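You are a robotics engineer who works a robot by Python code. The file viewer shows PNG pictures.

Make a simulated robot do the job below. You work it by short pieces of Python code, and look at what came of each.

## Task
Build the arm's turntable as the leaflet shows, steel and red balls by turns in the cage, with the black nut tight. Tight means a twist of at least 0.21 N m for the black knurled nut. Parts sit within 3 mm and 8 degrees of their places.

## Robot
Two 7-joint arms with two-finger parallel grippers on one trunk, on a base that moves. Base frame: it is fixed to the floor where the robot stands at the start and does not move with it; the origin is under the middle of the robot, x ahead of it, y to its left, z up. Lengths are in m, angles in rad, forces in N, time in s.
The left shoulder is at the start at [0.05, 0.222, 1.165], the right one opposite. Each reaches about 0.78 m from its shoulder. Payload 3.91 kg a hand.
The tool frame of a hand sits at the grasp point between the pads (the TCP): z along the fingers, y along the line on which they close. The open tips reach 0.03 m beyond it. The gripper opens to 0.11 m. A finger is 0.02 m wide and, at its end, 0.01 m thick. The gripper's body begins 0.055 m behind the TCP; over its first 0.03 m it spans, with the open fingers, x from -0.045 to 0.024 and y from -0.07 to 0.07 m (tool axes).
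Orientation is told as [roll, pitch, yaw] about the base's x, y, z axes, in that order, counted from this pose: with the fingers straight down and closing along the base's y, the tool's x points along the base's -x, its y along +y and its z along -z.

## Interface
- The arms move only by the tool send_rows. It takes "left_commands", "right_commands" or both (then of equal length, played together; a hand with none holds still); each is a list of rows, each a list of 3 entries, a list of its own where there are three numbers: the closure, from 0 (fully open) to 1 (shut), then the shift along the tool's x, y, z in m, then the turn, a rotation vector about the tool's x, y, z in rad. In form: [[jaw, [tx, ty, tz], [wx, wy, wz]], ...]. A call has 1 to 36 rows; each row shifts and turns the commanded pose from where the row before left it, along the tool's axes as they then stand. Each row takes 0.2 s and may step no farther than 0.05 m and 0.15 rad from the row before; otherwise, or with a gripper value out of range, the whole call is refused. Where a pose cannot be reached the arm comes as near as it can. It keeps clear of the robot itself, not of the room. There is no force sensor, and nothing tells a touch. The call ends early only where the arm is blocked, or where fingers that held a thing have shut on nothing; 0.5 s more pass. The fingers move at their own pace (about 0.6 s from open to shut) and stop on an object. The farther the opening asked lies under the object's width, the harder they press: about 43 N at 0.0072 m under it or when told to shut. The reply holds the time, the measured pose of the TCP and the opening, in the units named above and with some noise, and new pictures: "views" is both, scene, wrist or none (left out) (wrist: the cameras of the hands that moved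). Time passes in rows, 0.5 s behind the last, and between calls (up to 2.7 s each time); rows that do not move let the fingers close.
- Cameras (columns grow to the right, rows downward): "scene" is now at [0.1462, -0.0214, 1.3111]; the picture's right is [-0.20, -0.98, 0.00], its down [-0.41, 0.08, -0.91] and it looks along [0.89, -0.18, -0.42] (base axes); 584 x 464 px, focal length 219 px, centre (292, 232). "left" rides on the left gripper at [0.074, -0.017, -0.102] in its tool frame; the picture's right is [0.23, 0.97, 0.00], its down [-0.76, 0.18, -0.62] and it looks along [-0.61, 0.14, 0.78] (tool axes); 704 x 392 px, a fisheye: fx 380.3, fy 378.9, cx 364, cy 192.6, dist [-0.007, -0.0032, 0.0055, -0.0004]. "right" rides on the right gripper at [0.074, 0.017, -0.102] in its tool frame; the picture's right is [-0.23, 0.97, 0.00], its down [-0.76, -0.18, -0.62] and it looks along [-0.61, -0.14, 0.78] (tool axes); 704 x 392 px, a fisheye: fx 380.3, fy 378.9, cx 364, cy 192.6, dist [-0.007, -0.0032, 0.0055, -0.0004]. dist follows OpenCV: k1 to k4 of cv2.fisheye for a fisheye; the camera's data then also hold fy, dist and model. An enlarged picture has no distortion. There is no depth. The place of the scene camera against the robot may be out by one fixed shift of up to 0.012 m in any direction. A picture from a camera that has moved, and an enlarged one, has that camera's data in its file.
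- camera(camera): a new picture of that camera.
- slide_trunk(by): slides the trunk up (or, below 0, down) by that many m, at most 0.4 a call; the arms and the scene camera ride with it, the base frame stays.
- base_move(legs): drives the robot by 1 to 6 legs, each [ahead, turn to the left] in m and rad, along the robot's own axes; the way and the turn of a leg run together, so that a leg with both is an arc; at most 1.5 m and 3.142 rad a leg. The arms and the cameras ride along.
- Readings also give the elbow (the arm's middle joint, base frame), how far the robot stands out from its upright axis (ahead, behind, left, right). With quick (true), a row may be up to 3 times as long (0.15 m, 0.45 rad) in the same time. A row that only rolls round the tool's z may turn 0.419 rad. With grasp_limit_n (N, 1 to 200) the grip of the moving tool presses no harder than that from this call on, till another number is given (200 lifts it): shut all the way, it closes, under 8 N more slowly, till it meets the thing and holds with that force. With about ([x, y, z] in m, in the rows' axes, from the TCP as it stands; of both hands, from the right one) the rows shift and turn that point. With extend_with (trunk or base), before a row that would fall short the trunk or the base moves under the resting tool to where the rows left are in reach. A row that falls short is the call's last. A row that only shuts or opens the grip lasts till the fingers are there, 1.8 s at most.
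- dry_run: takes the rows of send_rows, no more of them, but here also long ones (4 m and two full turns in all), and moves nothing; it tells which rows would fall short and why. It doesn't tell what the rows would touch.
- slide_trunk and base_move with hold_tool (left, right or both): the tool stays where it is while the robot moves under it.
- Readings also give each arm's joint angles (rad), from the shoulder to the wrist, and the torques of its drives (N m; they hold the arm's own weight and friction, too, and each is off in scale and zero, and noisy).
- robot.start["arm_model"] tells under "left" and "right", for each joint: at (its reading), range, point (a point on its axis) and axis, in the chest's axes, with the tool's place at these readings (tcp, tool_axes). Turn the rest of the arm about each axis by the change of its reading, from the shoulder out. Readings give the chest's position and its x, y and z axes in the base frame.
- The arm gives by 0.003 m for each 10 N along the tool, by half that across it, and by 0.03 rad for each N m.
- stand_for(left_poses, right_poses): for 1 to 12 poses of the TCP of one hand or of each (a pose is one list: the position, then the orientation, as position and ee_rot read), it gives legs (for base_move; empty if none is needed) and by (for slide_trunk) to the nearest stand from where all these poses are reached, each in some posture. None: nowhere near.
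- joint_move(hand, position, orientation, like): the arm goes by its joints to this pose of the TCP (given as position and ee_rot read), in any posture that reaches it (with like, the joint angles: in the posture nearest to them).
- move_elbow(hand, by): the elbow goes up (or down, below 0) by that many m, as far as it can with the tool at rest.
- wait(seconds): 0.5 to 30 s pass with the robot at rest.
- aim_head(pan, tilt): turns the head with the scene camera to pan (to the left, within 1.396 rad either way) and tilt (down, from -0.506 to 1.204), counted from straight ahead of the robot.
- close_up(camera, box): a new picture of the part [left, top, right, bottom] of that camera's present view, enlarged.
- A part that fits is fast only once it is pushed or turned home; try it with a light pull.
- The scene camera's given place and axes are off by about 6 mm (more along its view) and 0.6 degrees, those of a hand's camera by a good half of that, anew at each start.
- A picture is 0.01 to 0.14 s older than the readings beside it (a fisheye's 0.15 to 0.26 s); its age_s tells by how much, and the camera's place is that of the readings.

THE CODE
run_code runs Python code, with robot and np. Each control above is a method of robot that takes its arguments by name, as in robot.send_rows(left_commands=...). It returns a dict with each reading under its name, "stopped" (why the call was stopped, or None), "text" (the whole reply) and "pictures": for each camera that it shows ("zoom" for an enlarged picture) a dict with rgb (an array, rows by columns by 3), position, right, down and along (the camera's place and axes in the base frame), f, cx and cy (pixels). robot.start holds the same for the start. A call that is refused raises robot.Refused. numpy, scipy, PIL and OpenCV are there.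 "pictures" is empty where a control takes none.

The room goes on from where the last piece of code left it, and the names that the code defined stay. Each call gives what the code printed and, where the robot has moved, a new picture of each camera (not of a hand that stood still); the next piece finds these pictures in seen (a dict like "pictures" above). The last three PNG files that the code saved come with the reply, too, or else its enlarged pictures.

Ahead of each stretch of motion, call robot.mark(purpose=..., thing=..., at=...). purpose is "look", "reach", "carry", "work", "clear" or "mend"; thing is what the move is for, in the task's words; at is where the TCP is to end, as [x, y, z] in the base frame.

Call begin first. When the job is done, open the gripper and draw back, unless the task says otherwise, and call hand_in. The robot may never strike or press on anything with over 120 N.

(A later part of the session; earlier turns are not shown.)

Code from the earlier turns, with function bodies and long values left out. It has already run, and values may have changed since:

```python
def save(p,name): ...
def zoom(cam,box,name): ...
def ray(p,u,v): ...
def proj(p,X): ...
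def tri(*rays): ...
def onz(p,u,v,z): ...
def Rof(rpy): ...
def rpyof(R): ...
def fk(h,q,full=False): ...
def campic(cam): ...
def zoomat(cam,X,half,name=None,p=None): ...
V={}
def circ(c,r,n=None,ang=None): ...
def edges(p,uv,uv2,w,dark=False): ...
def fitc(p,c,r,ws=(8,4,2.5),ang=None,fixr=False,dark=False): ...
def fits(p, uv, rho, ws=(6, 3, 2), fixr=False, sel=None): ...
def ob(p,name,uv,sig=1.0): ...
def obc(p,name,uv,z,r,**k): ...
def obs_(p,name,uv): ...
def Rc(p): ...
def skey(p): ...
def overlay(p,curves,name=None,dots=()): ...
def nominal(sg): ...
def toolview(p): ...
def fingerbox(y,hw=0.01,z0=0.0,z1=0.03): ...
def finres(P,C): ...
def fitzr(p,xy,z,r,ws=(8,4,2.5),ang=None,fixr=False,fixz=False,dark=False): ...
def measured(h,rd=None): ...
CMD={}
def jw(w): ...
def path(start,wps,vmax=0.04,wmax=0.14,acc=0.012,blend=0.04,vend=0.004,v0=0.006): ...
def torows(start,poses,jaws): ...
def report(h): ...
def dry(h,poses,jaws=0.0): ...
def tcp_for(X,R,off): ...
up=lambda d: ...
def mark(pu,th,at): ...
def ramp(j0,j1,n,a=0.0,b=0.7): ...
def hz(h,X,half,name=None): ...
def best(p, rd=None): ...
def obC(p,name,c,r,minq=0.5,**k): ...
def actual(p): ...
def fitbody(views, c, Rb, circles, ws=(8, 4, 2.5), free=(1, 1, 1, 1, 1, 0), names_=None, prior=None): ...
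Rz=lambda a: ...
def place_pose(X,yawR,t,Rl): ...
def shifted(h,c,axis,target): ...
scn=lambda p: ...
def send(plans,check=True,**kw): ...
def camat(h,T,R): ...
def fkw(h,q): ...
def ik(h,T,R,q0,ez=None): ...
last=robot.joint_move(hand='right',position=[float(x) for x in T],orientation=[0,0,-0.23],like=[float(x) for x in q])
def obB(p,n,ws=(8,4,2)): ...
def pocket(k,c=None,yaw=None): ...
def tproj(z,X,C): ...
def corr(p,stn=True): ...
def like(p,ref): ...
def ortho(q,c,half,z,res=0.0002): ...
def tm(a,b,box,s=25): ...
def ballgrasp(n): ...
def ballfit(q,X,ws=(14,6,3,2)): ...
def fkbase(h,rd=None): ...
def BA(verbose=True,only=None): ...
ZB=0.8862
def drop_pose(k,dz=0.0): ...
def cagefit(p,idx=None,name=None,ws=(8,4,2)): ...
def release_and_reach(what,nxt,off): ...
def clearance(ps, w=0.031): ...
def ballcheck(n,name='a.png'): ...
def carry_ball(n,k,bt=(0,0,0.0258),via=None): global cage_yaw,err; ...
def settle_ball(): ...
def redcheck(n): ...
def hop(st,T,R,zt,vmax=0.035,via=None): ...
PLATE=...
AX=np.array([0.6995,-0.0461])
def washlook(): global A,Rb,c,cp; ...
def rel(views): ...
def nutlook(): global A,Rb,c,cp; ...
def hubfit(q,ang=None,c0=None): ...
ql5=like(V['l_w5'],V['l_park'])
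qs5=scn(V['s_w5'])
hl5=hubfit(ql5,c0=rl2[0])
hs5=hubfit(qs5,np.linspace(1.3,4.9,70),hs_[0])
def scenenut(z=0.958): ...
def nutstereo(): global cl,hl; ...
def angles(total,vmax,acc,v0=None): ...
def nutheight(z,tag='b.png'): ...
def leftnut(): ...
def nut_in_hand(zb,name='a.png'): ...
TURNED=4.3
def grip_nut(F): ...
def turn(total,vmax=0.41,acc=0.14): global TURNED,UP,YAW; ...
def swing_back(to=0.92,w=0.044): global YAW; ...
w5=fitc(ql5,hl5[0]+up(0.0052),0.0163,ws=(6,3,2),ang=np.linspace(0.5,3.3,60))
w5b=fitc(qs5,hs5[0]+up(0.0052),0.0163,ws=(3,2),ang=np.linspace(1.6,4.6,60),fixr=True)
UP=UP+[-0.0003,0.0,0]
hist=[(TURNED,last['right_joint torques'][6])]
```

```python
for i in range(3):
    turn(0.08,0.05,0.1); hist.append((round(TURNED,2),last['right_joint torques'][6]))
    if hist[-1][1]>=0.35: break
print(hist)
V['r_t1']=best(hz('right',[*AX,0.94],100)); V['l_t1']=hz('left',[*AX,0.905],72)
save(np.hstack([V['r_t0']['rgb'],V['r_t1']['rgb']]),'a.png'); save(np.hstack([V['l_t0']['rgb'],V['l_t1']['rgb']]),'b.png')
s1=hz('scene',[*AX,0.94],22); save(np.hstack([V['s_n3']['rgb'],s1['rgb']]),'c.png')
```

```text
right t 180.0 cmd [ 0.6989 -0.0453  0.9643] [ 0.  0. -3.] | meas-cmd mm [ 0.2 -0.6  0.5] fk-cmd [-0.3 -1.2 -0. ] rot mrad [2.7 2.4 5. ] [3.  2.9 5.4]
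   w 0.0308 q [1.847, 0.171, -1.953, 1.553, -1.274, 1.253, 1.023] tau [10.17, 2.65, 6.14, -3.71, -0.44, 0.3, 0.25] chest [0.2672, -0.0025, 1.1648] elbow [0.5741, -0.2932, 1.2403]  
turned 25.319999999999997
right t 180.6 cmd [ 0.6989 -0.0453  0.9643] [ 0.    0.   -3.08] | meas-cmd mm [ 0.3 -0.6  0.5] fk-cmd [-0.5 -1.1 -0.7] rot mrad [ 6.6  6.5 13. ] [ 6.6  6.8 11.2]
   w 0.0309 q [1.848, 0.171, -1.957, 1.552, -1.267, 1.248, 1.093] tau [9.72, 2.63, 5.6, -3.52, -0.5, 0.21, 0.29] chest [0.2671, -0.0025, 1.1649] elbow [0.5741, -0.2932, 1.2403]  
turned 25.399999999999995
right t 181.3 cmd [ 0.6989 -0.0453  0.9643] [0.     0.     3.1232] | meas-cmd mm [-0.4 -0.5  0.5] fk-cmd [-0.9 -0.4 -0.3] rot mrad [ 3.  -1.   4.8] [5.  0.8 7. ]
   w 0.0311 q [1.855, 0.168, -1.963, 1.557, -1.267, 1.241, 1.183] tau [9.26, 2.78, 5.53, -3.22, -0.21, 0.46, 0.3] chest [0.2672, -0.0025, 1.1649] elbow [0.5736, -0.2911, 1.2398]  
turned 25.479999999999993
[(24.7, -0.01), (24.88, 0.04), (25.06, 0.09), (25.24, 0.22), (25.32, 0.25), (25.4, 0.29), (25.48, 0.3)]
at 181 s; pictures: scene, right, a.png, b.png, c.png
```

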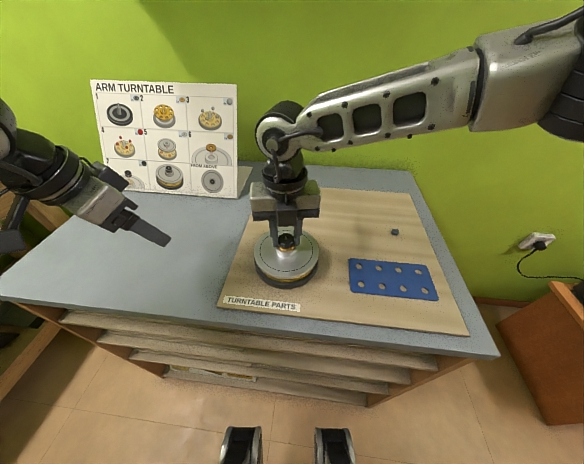

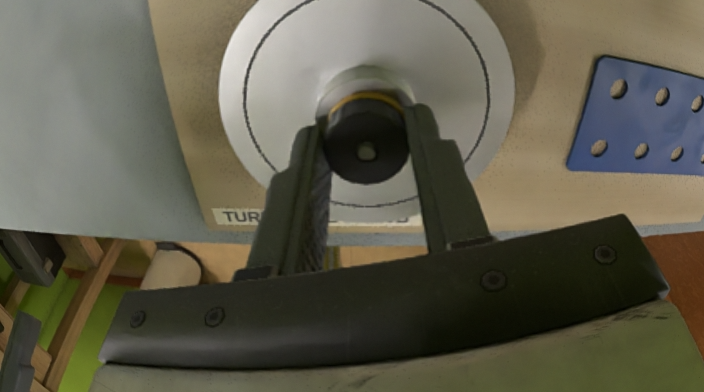

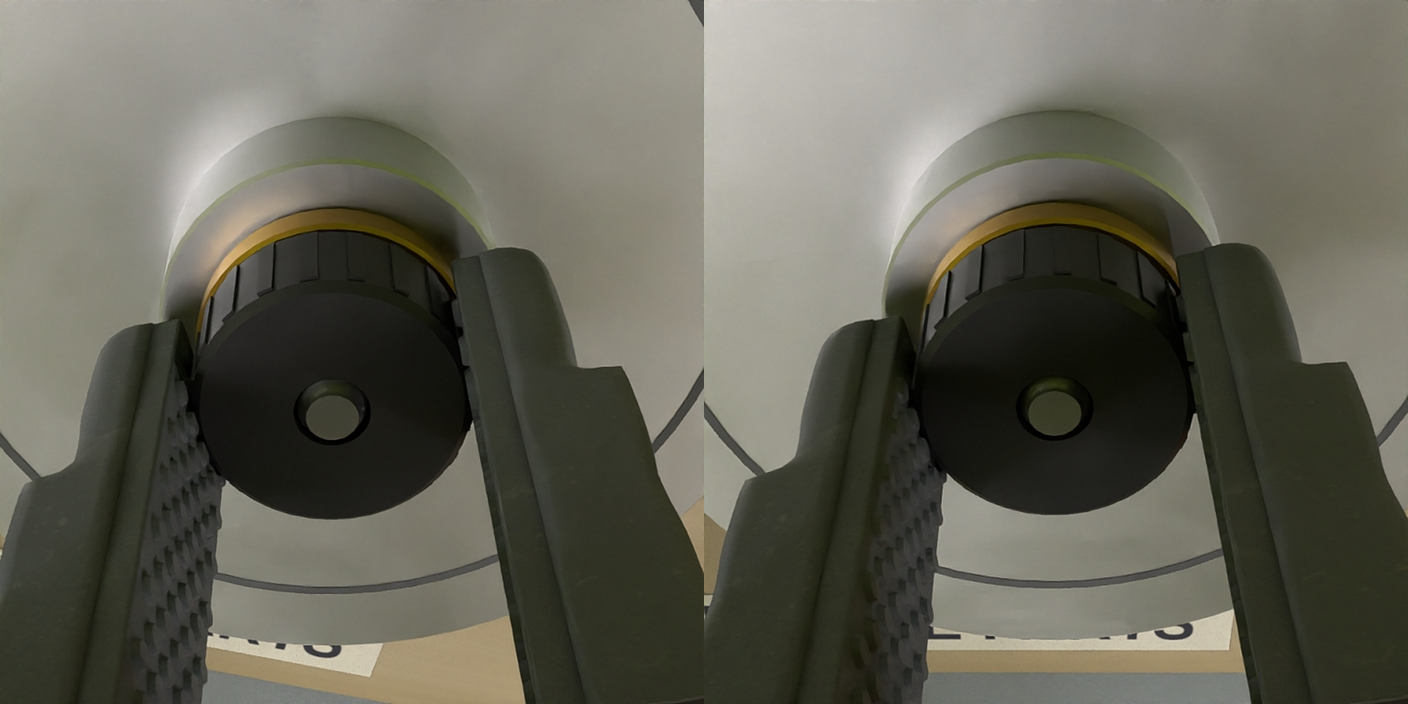

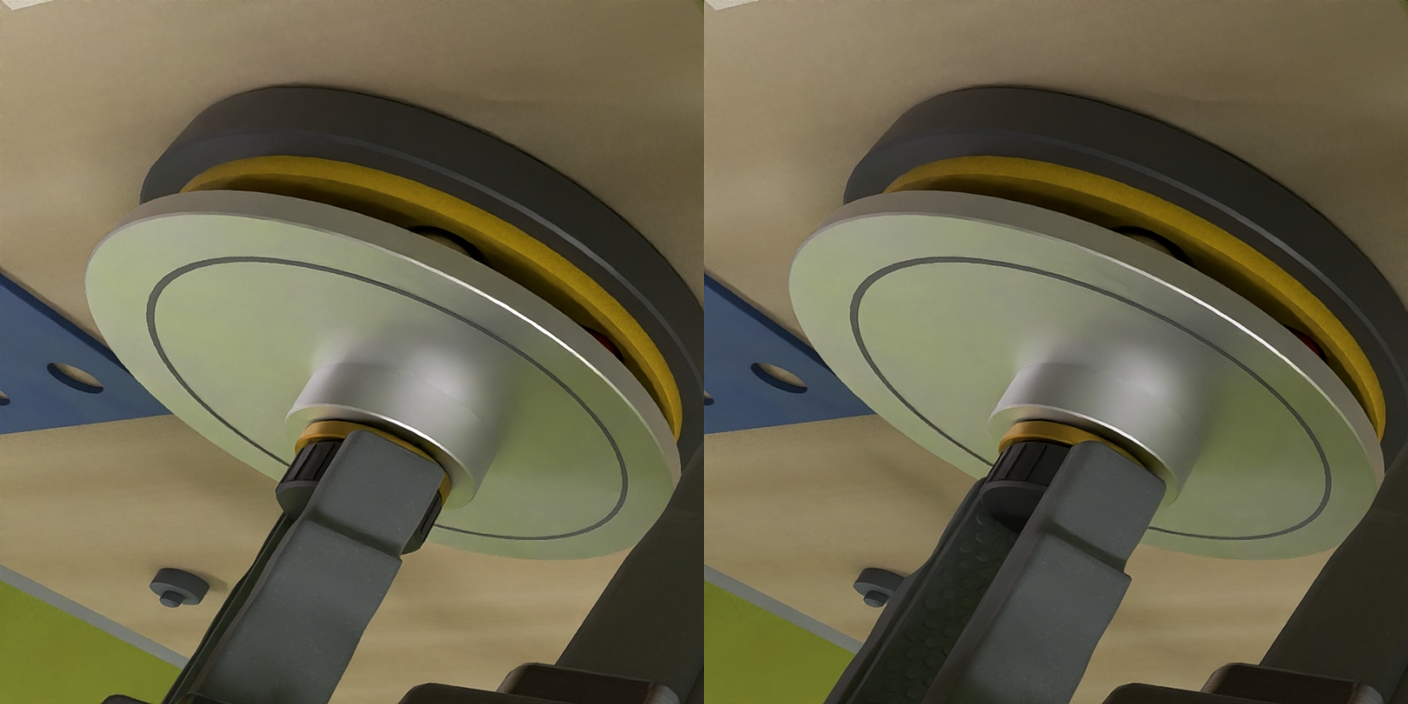

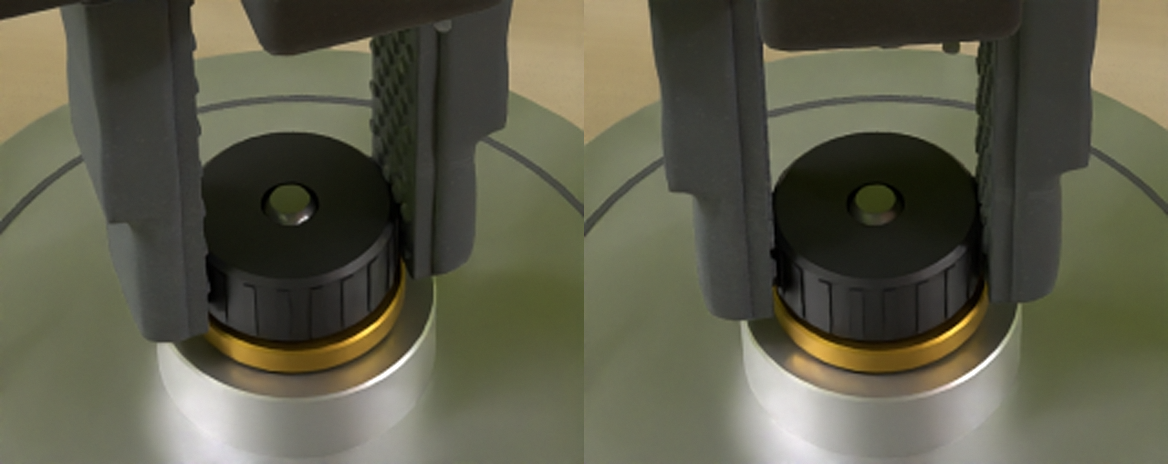

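```python
grip_nut(26)
for i in range(2):
    turn(0.10,0.05,0.1); hist.append((round(TURNED,2),last['right_joint torques'][6]))
    if hist[-1][1]>=0.36: break
print(hist)
V['r_t2']=best(hz('right',[*AX,0.94],100)); V['l_t2']=hz('left',[*AX,0.905],72)
save(np.hstack([V['r_t1']['rgb'],V['r_t2']['rgb']]),'a.png'); save(np.hstack([V['l_t1']['rgb'],V['l_t2']['rgb']]),'b.png')
s2=hz('scene',[*AX,0.94],22); save(np.hstack([s1['rgb'],s2['rgb']]),'c.png')
```

```text
right t 181.7 cmd [ 0.6989 -0.0453  0.9643] [0.     0.     3.1232] | meas-cmd mm [-0.4 -0.5  0.5] fk-cmd [-0.7 -0.8 -0.1] rot mrad [4.  1.9 1.8] [4.3 2.5 4.5]
   w 0.0309 q [1.855, 0.168, -1.963, 1.555, -1.265, 1.243, 1.183] tau [9.53, 2.58, 5.4, -3.4, -0.8, 0.45, 0.3] chest [0.267, -0.0024, 1.1649] elbow [0.5736, -0.2911, 1.2398]  
right t 182.6 cmd [ 0.6989 -0.0453  0.9643] [0.     0.     3.0232] | meas-cmd mm [-0.1 -0.4  0.6] fk-cmd [ 0.1 -1.3 -0. ] rot mrad [ 7.3  2.2 15.8] [ 6.7  3.1 12.8]
   w 0.0309 q [1.859, 0.168, -1.969, 1.553, -1.258, 1.237, 1.269] tau [10.05, 3.58, 5.67, -3.93, -0.33, 0.49, 0.43] chest [0.2673, -0.0025, 1.1648] elbow [0.5728, -0.2884, 1.2424]  
turned 25.579999999999995
[(24.7, -0.01), (24.88, 0.04), (25.06, 0.09), (25.24, 0.22), (25.32, 0.25), (25.4, 0.29), (25.48, 0.3), (25.58, 0.43)]
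at 183 s; pictures: scene, right, a.png, b.png, c.png
```

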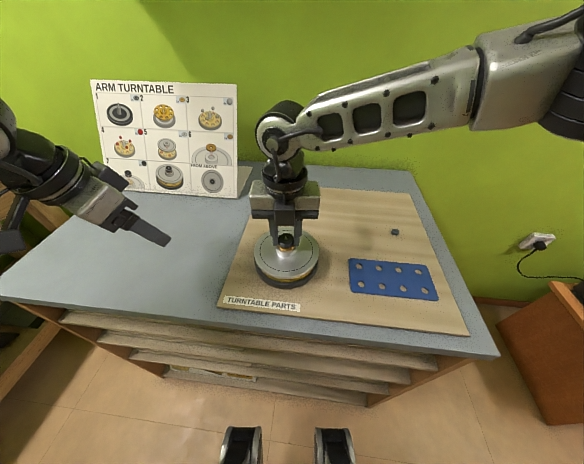

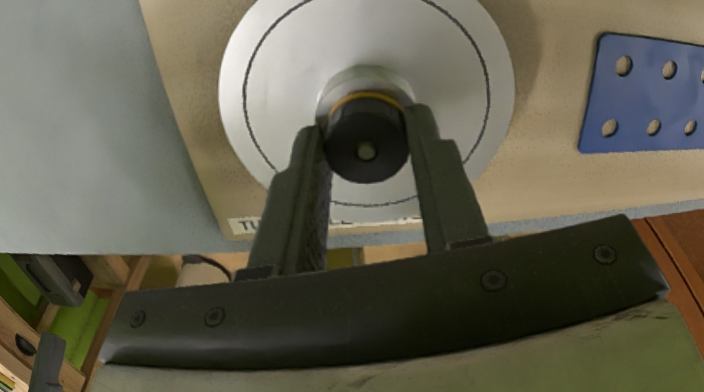

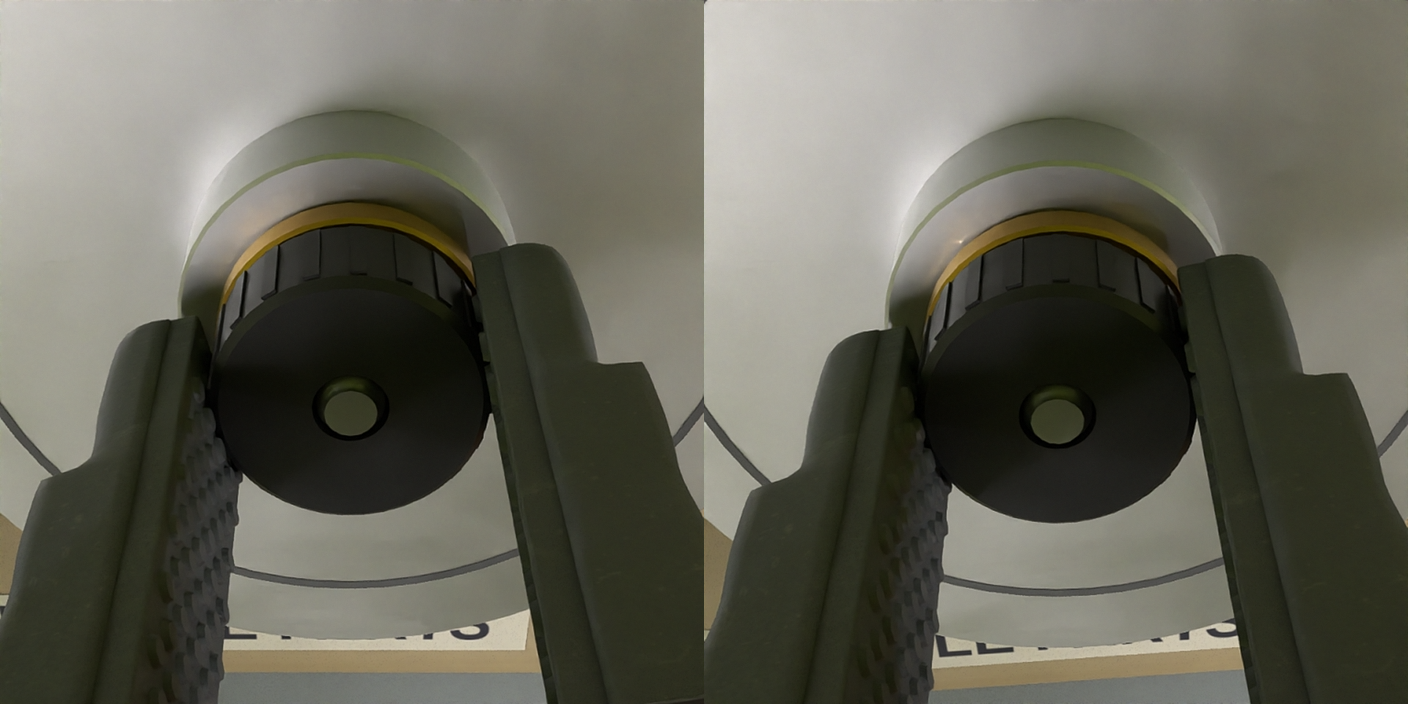

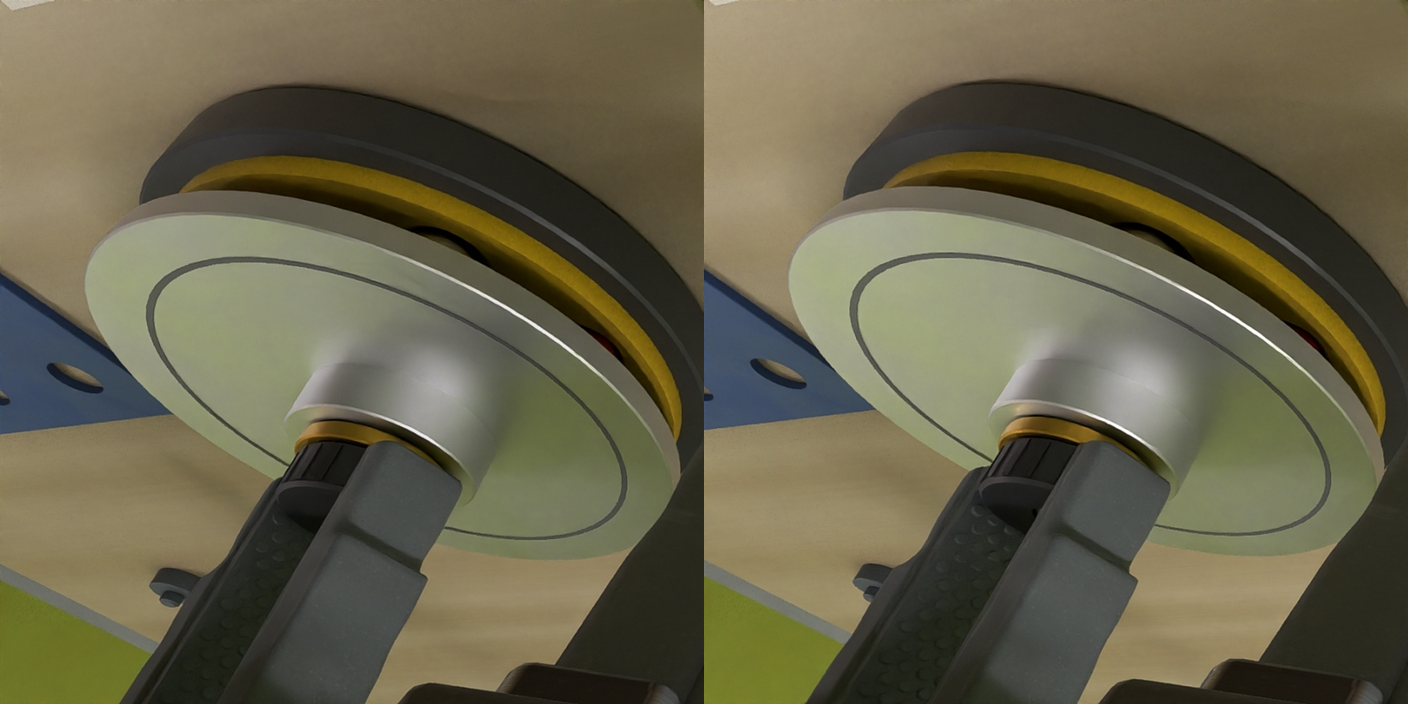

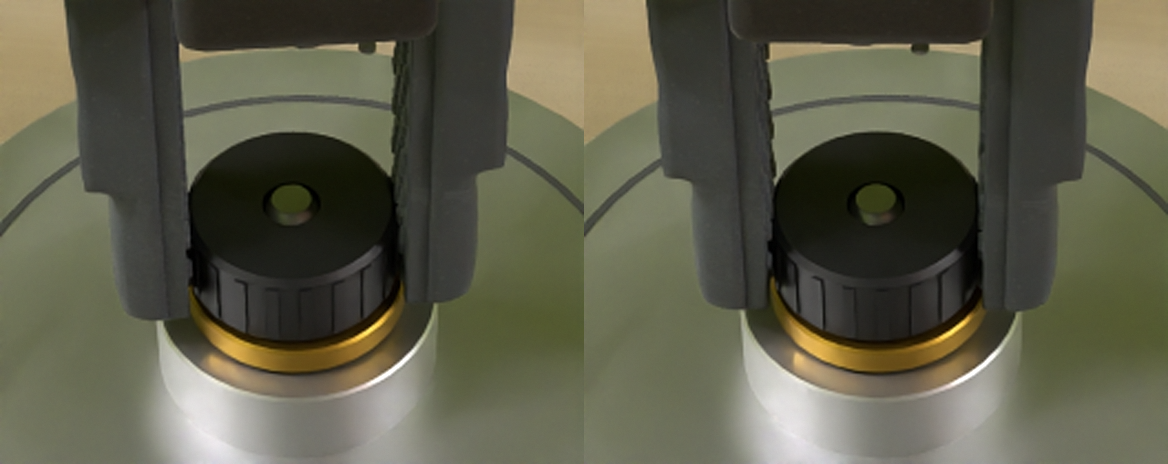

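```python
st=CMD['right']; END=(np.array([0.65,-0.22,1.08]),st[1])
mark('clear','black nut',END[0])
ps=path(st,[(st[0]+up(0.075),st[1]),END],blend=0.035,vmax=0.04,acc=0.009,vend=0.003)
send({'right':([st]+ps,[jw(0.055)]+ramp(jw(0.055),0,len(ps),0.1,0.7))},grasp_limit_n=200)
V['s_end']=hz('scene',[*AX,0.94],22); V['l_end']=hz('left',[*AX,0.905],72); V['l_n']=hz('left',[*AX,0.94],30)
save(np.hstack([s2['rgb'],V['s_end']['rgb']]),'a.png'); save(np.hstack([V['l_end']['rgb'],V['l_n']['rgb']]),'b.png')
z=hz('scene',[*AX,0.905],48,'c.png')
ql=like(V['l_end'],V['l_park']); cl,Rl=fitbody([(ql,[1,2,3]),(scn(z),[1,2,3])],[0.7002,-0.0468,0.9042],np.eye(3),PLATE,ws=(6,3,2))
print(fitc(scn(z),[*AX,ZB],0.069,ws=(3,2),ang=np.linspace(2.0,4.2,50),fixr=True))
```

```text
right t 185.7 cmd [ 0.65 -0.22  1.08] [0.     0.     3.0232] | meas-cmd mm [-0.1  0.8  0.2] fk-cmd [ 0.7 -0.7 -0.6] rot mrad [-0.6  3.1  2.8] [-0.8  3.3  2.1]
   w 0.1097 q [2.133, 0.763, -1.915, 1.897, -1.173, 1.508, 1.056] tau [7.5, -2.81, 6.54, -3.1, -0.04, 0.1, 0.04] chest [0.2672, -0.0027, 1.1655] elbow [0.4667, -0.441, 1.2811]  
  fit [ 0.6997 -0.0465  0.9046] axis [ 0.0005 -0.      1.    ] inl [0.96, 1.0, 0.89, 0.9, 0.58, 0.9] dr mm [-0.02, 0.02, -0.04, -0.1, -0.04, 0.02]
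(array([ 0.6998, -0.0462,  0.8862]), 0.069, 1.0, 44)
at 186 s; pictures: scene, right, a.png, b.png, c.png
```

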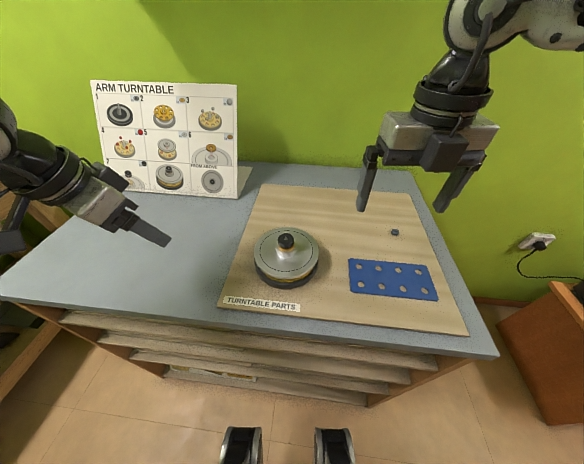

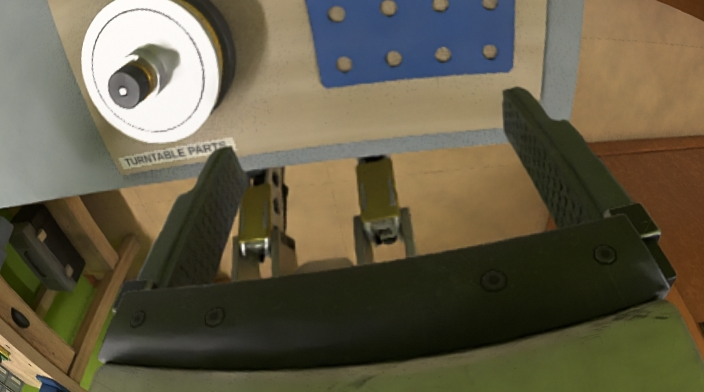

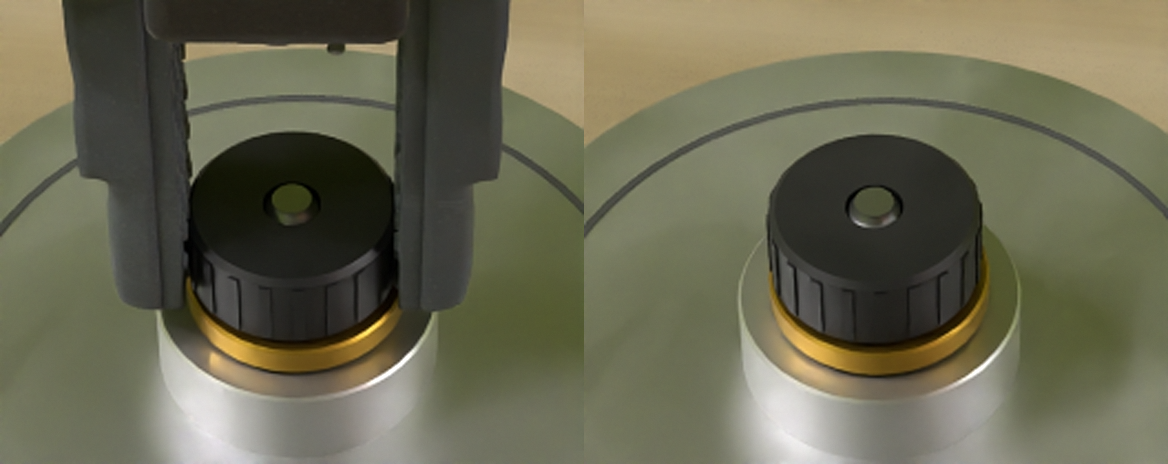

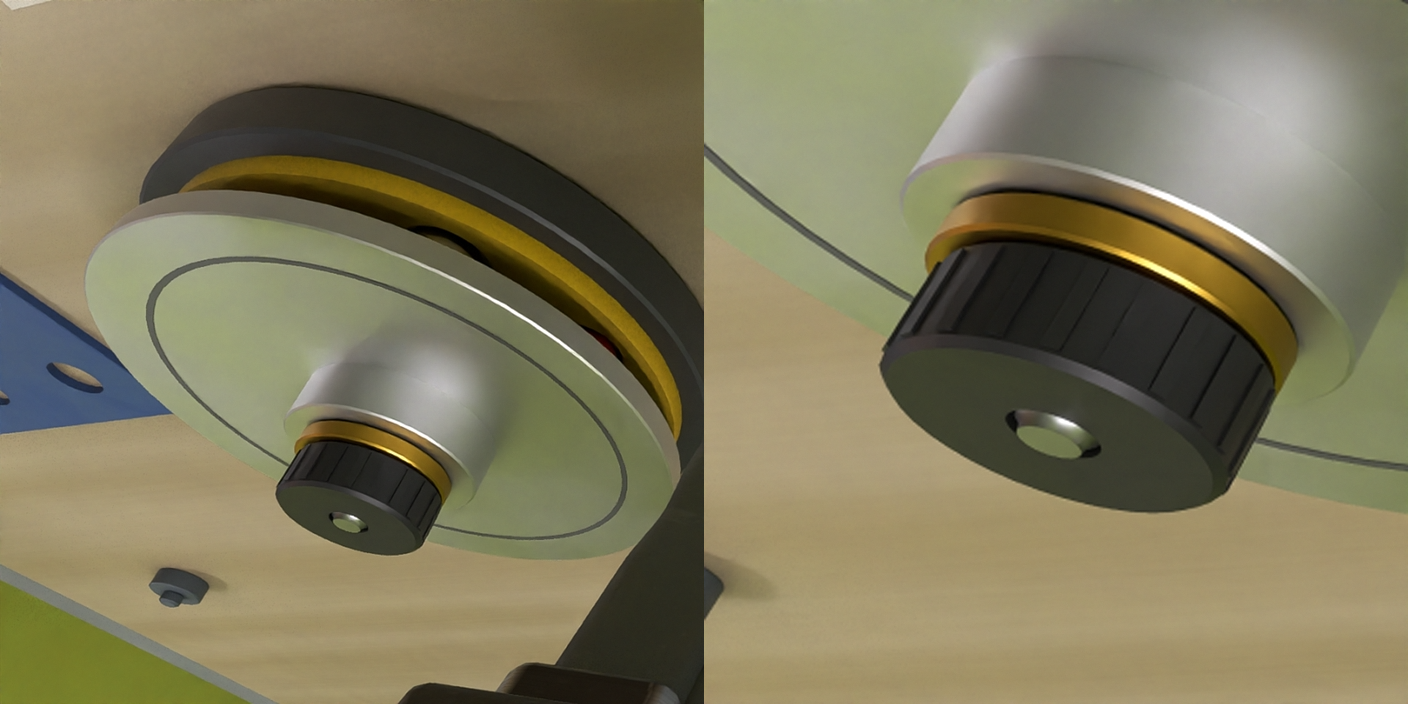

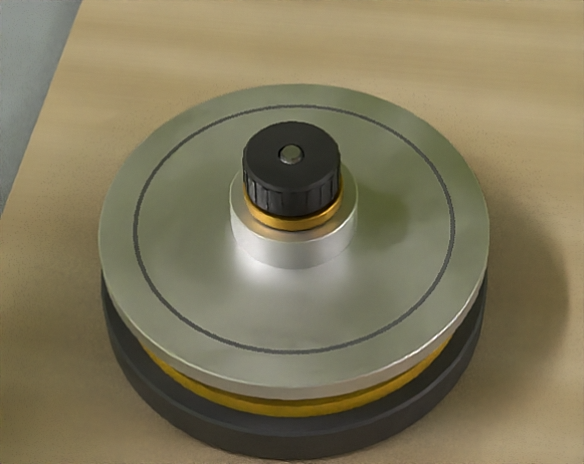

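Request:
hand_in()

```text
Handed in.
```

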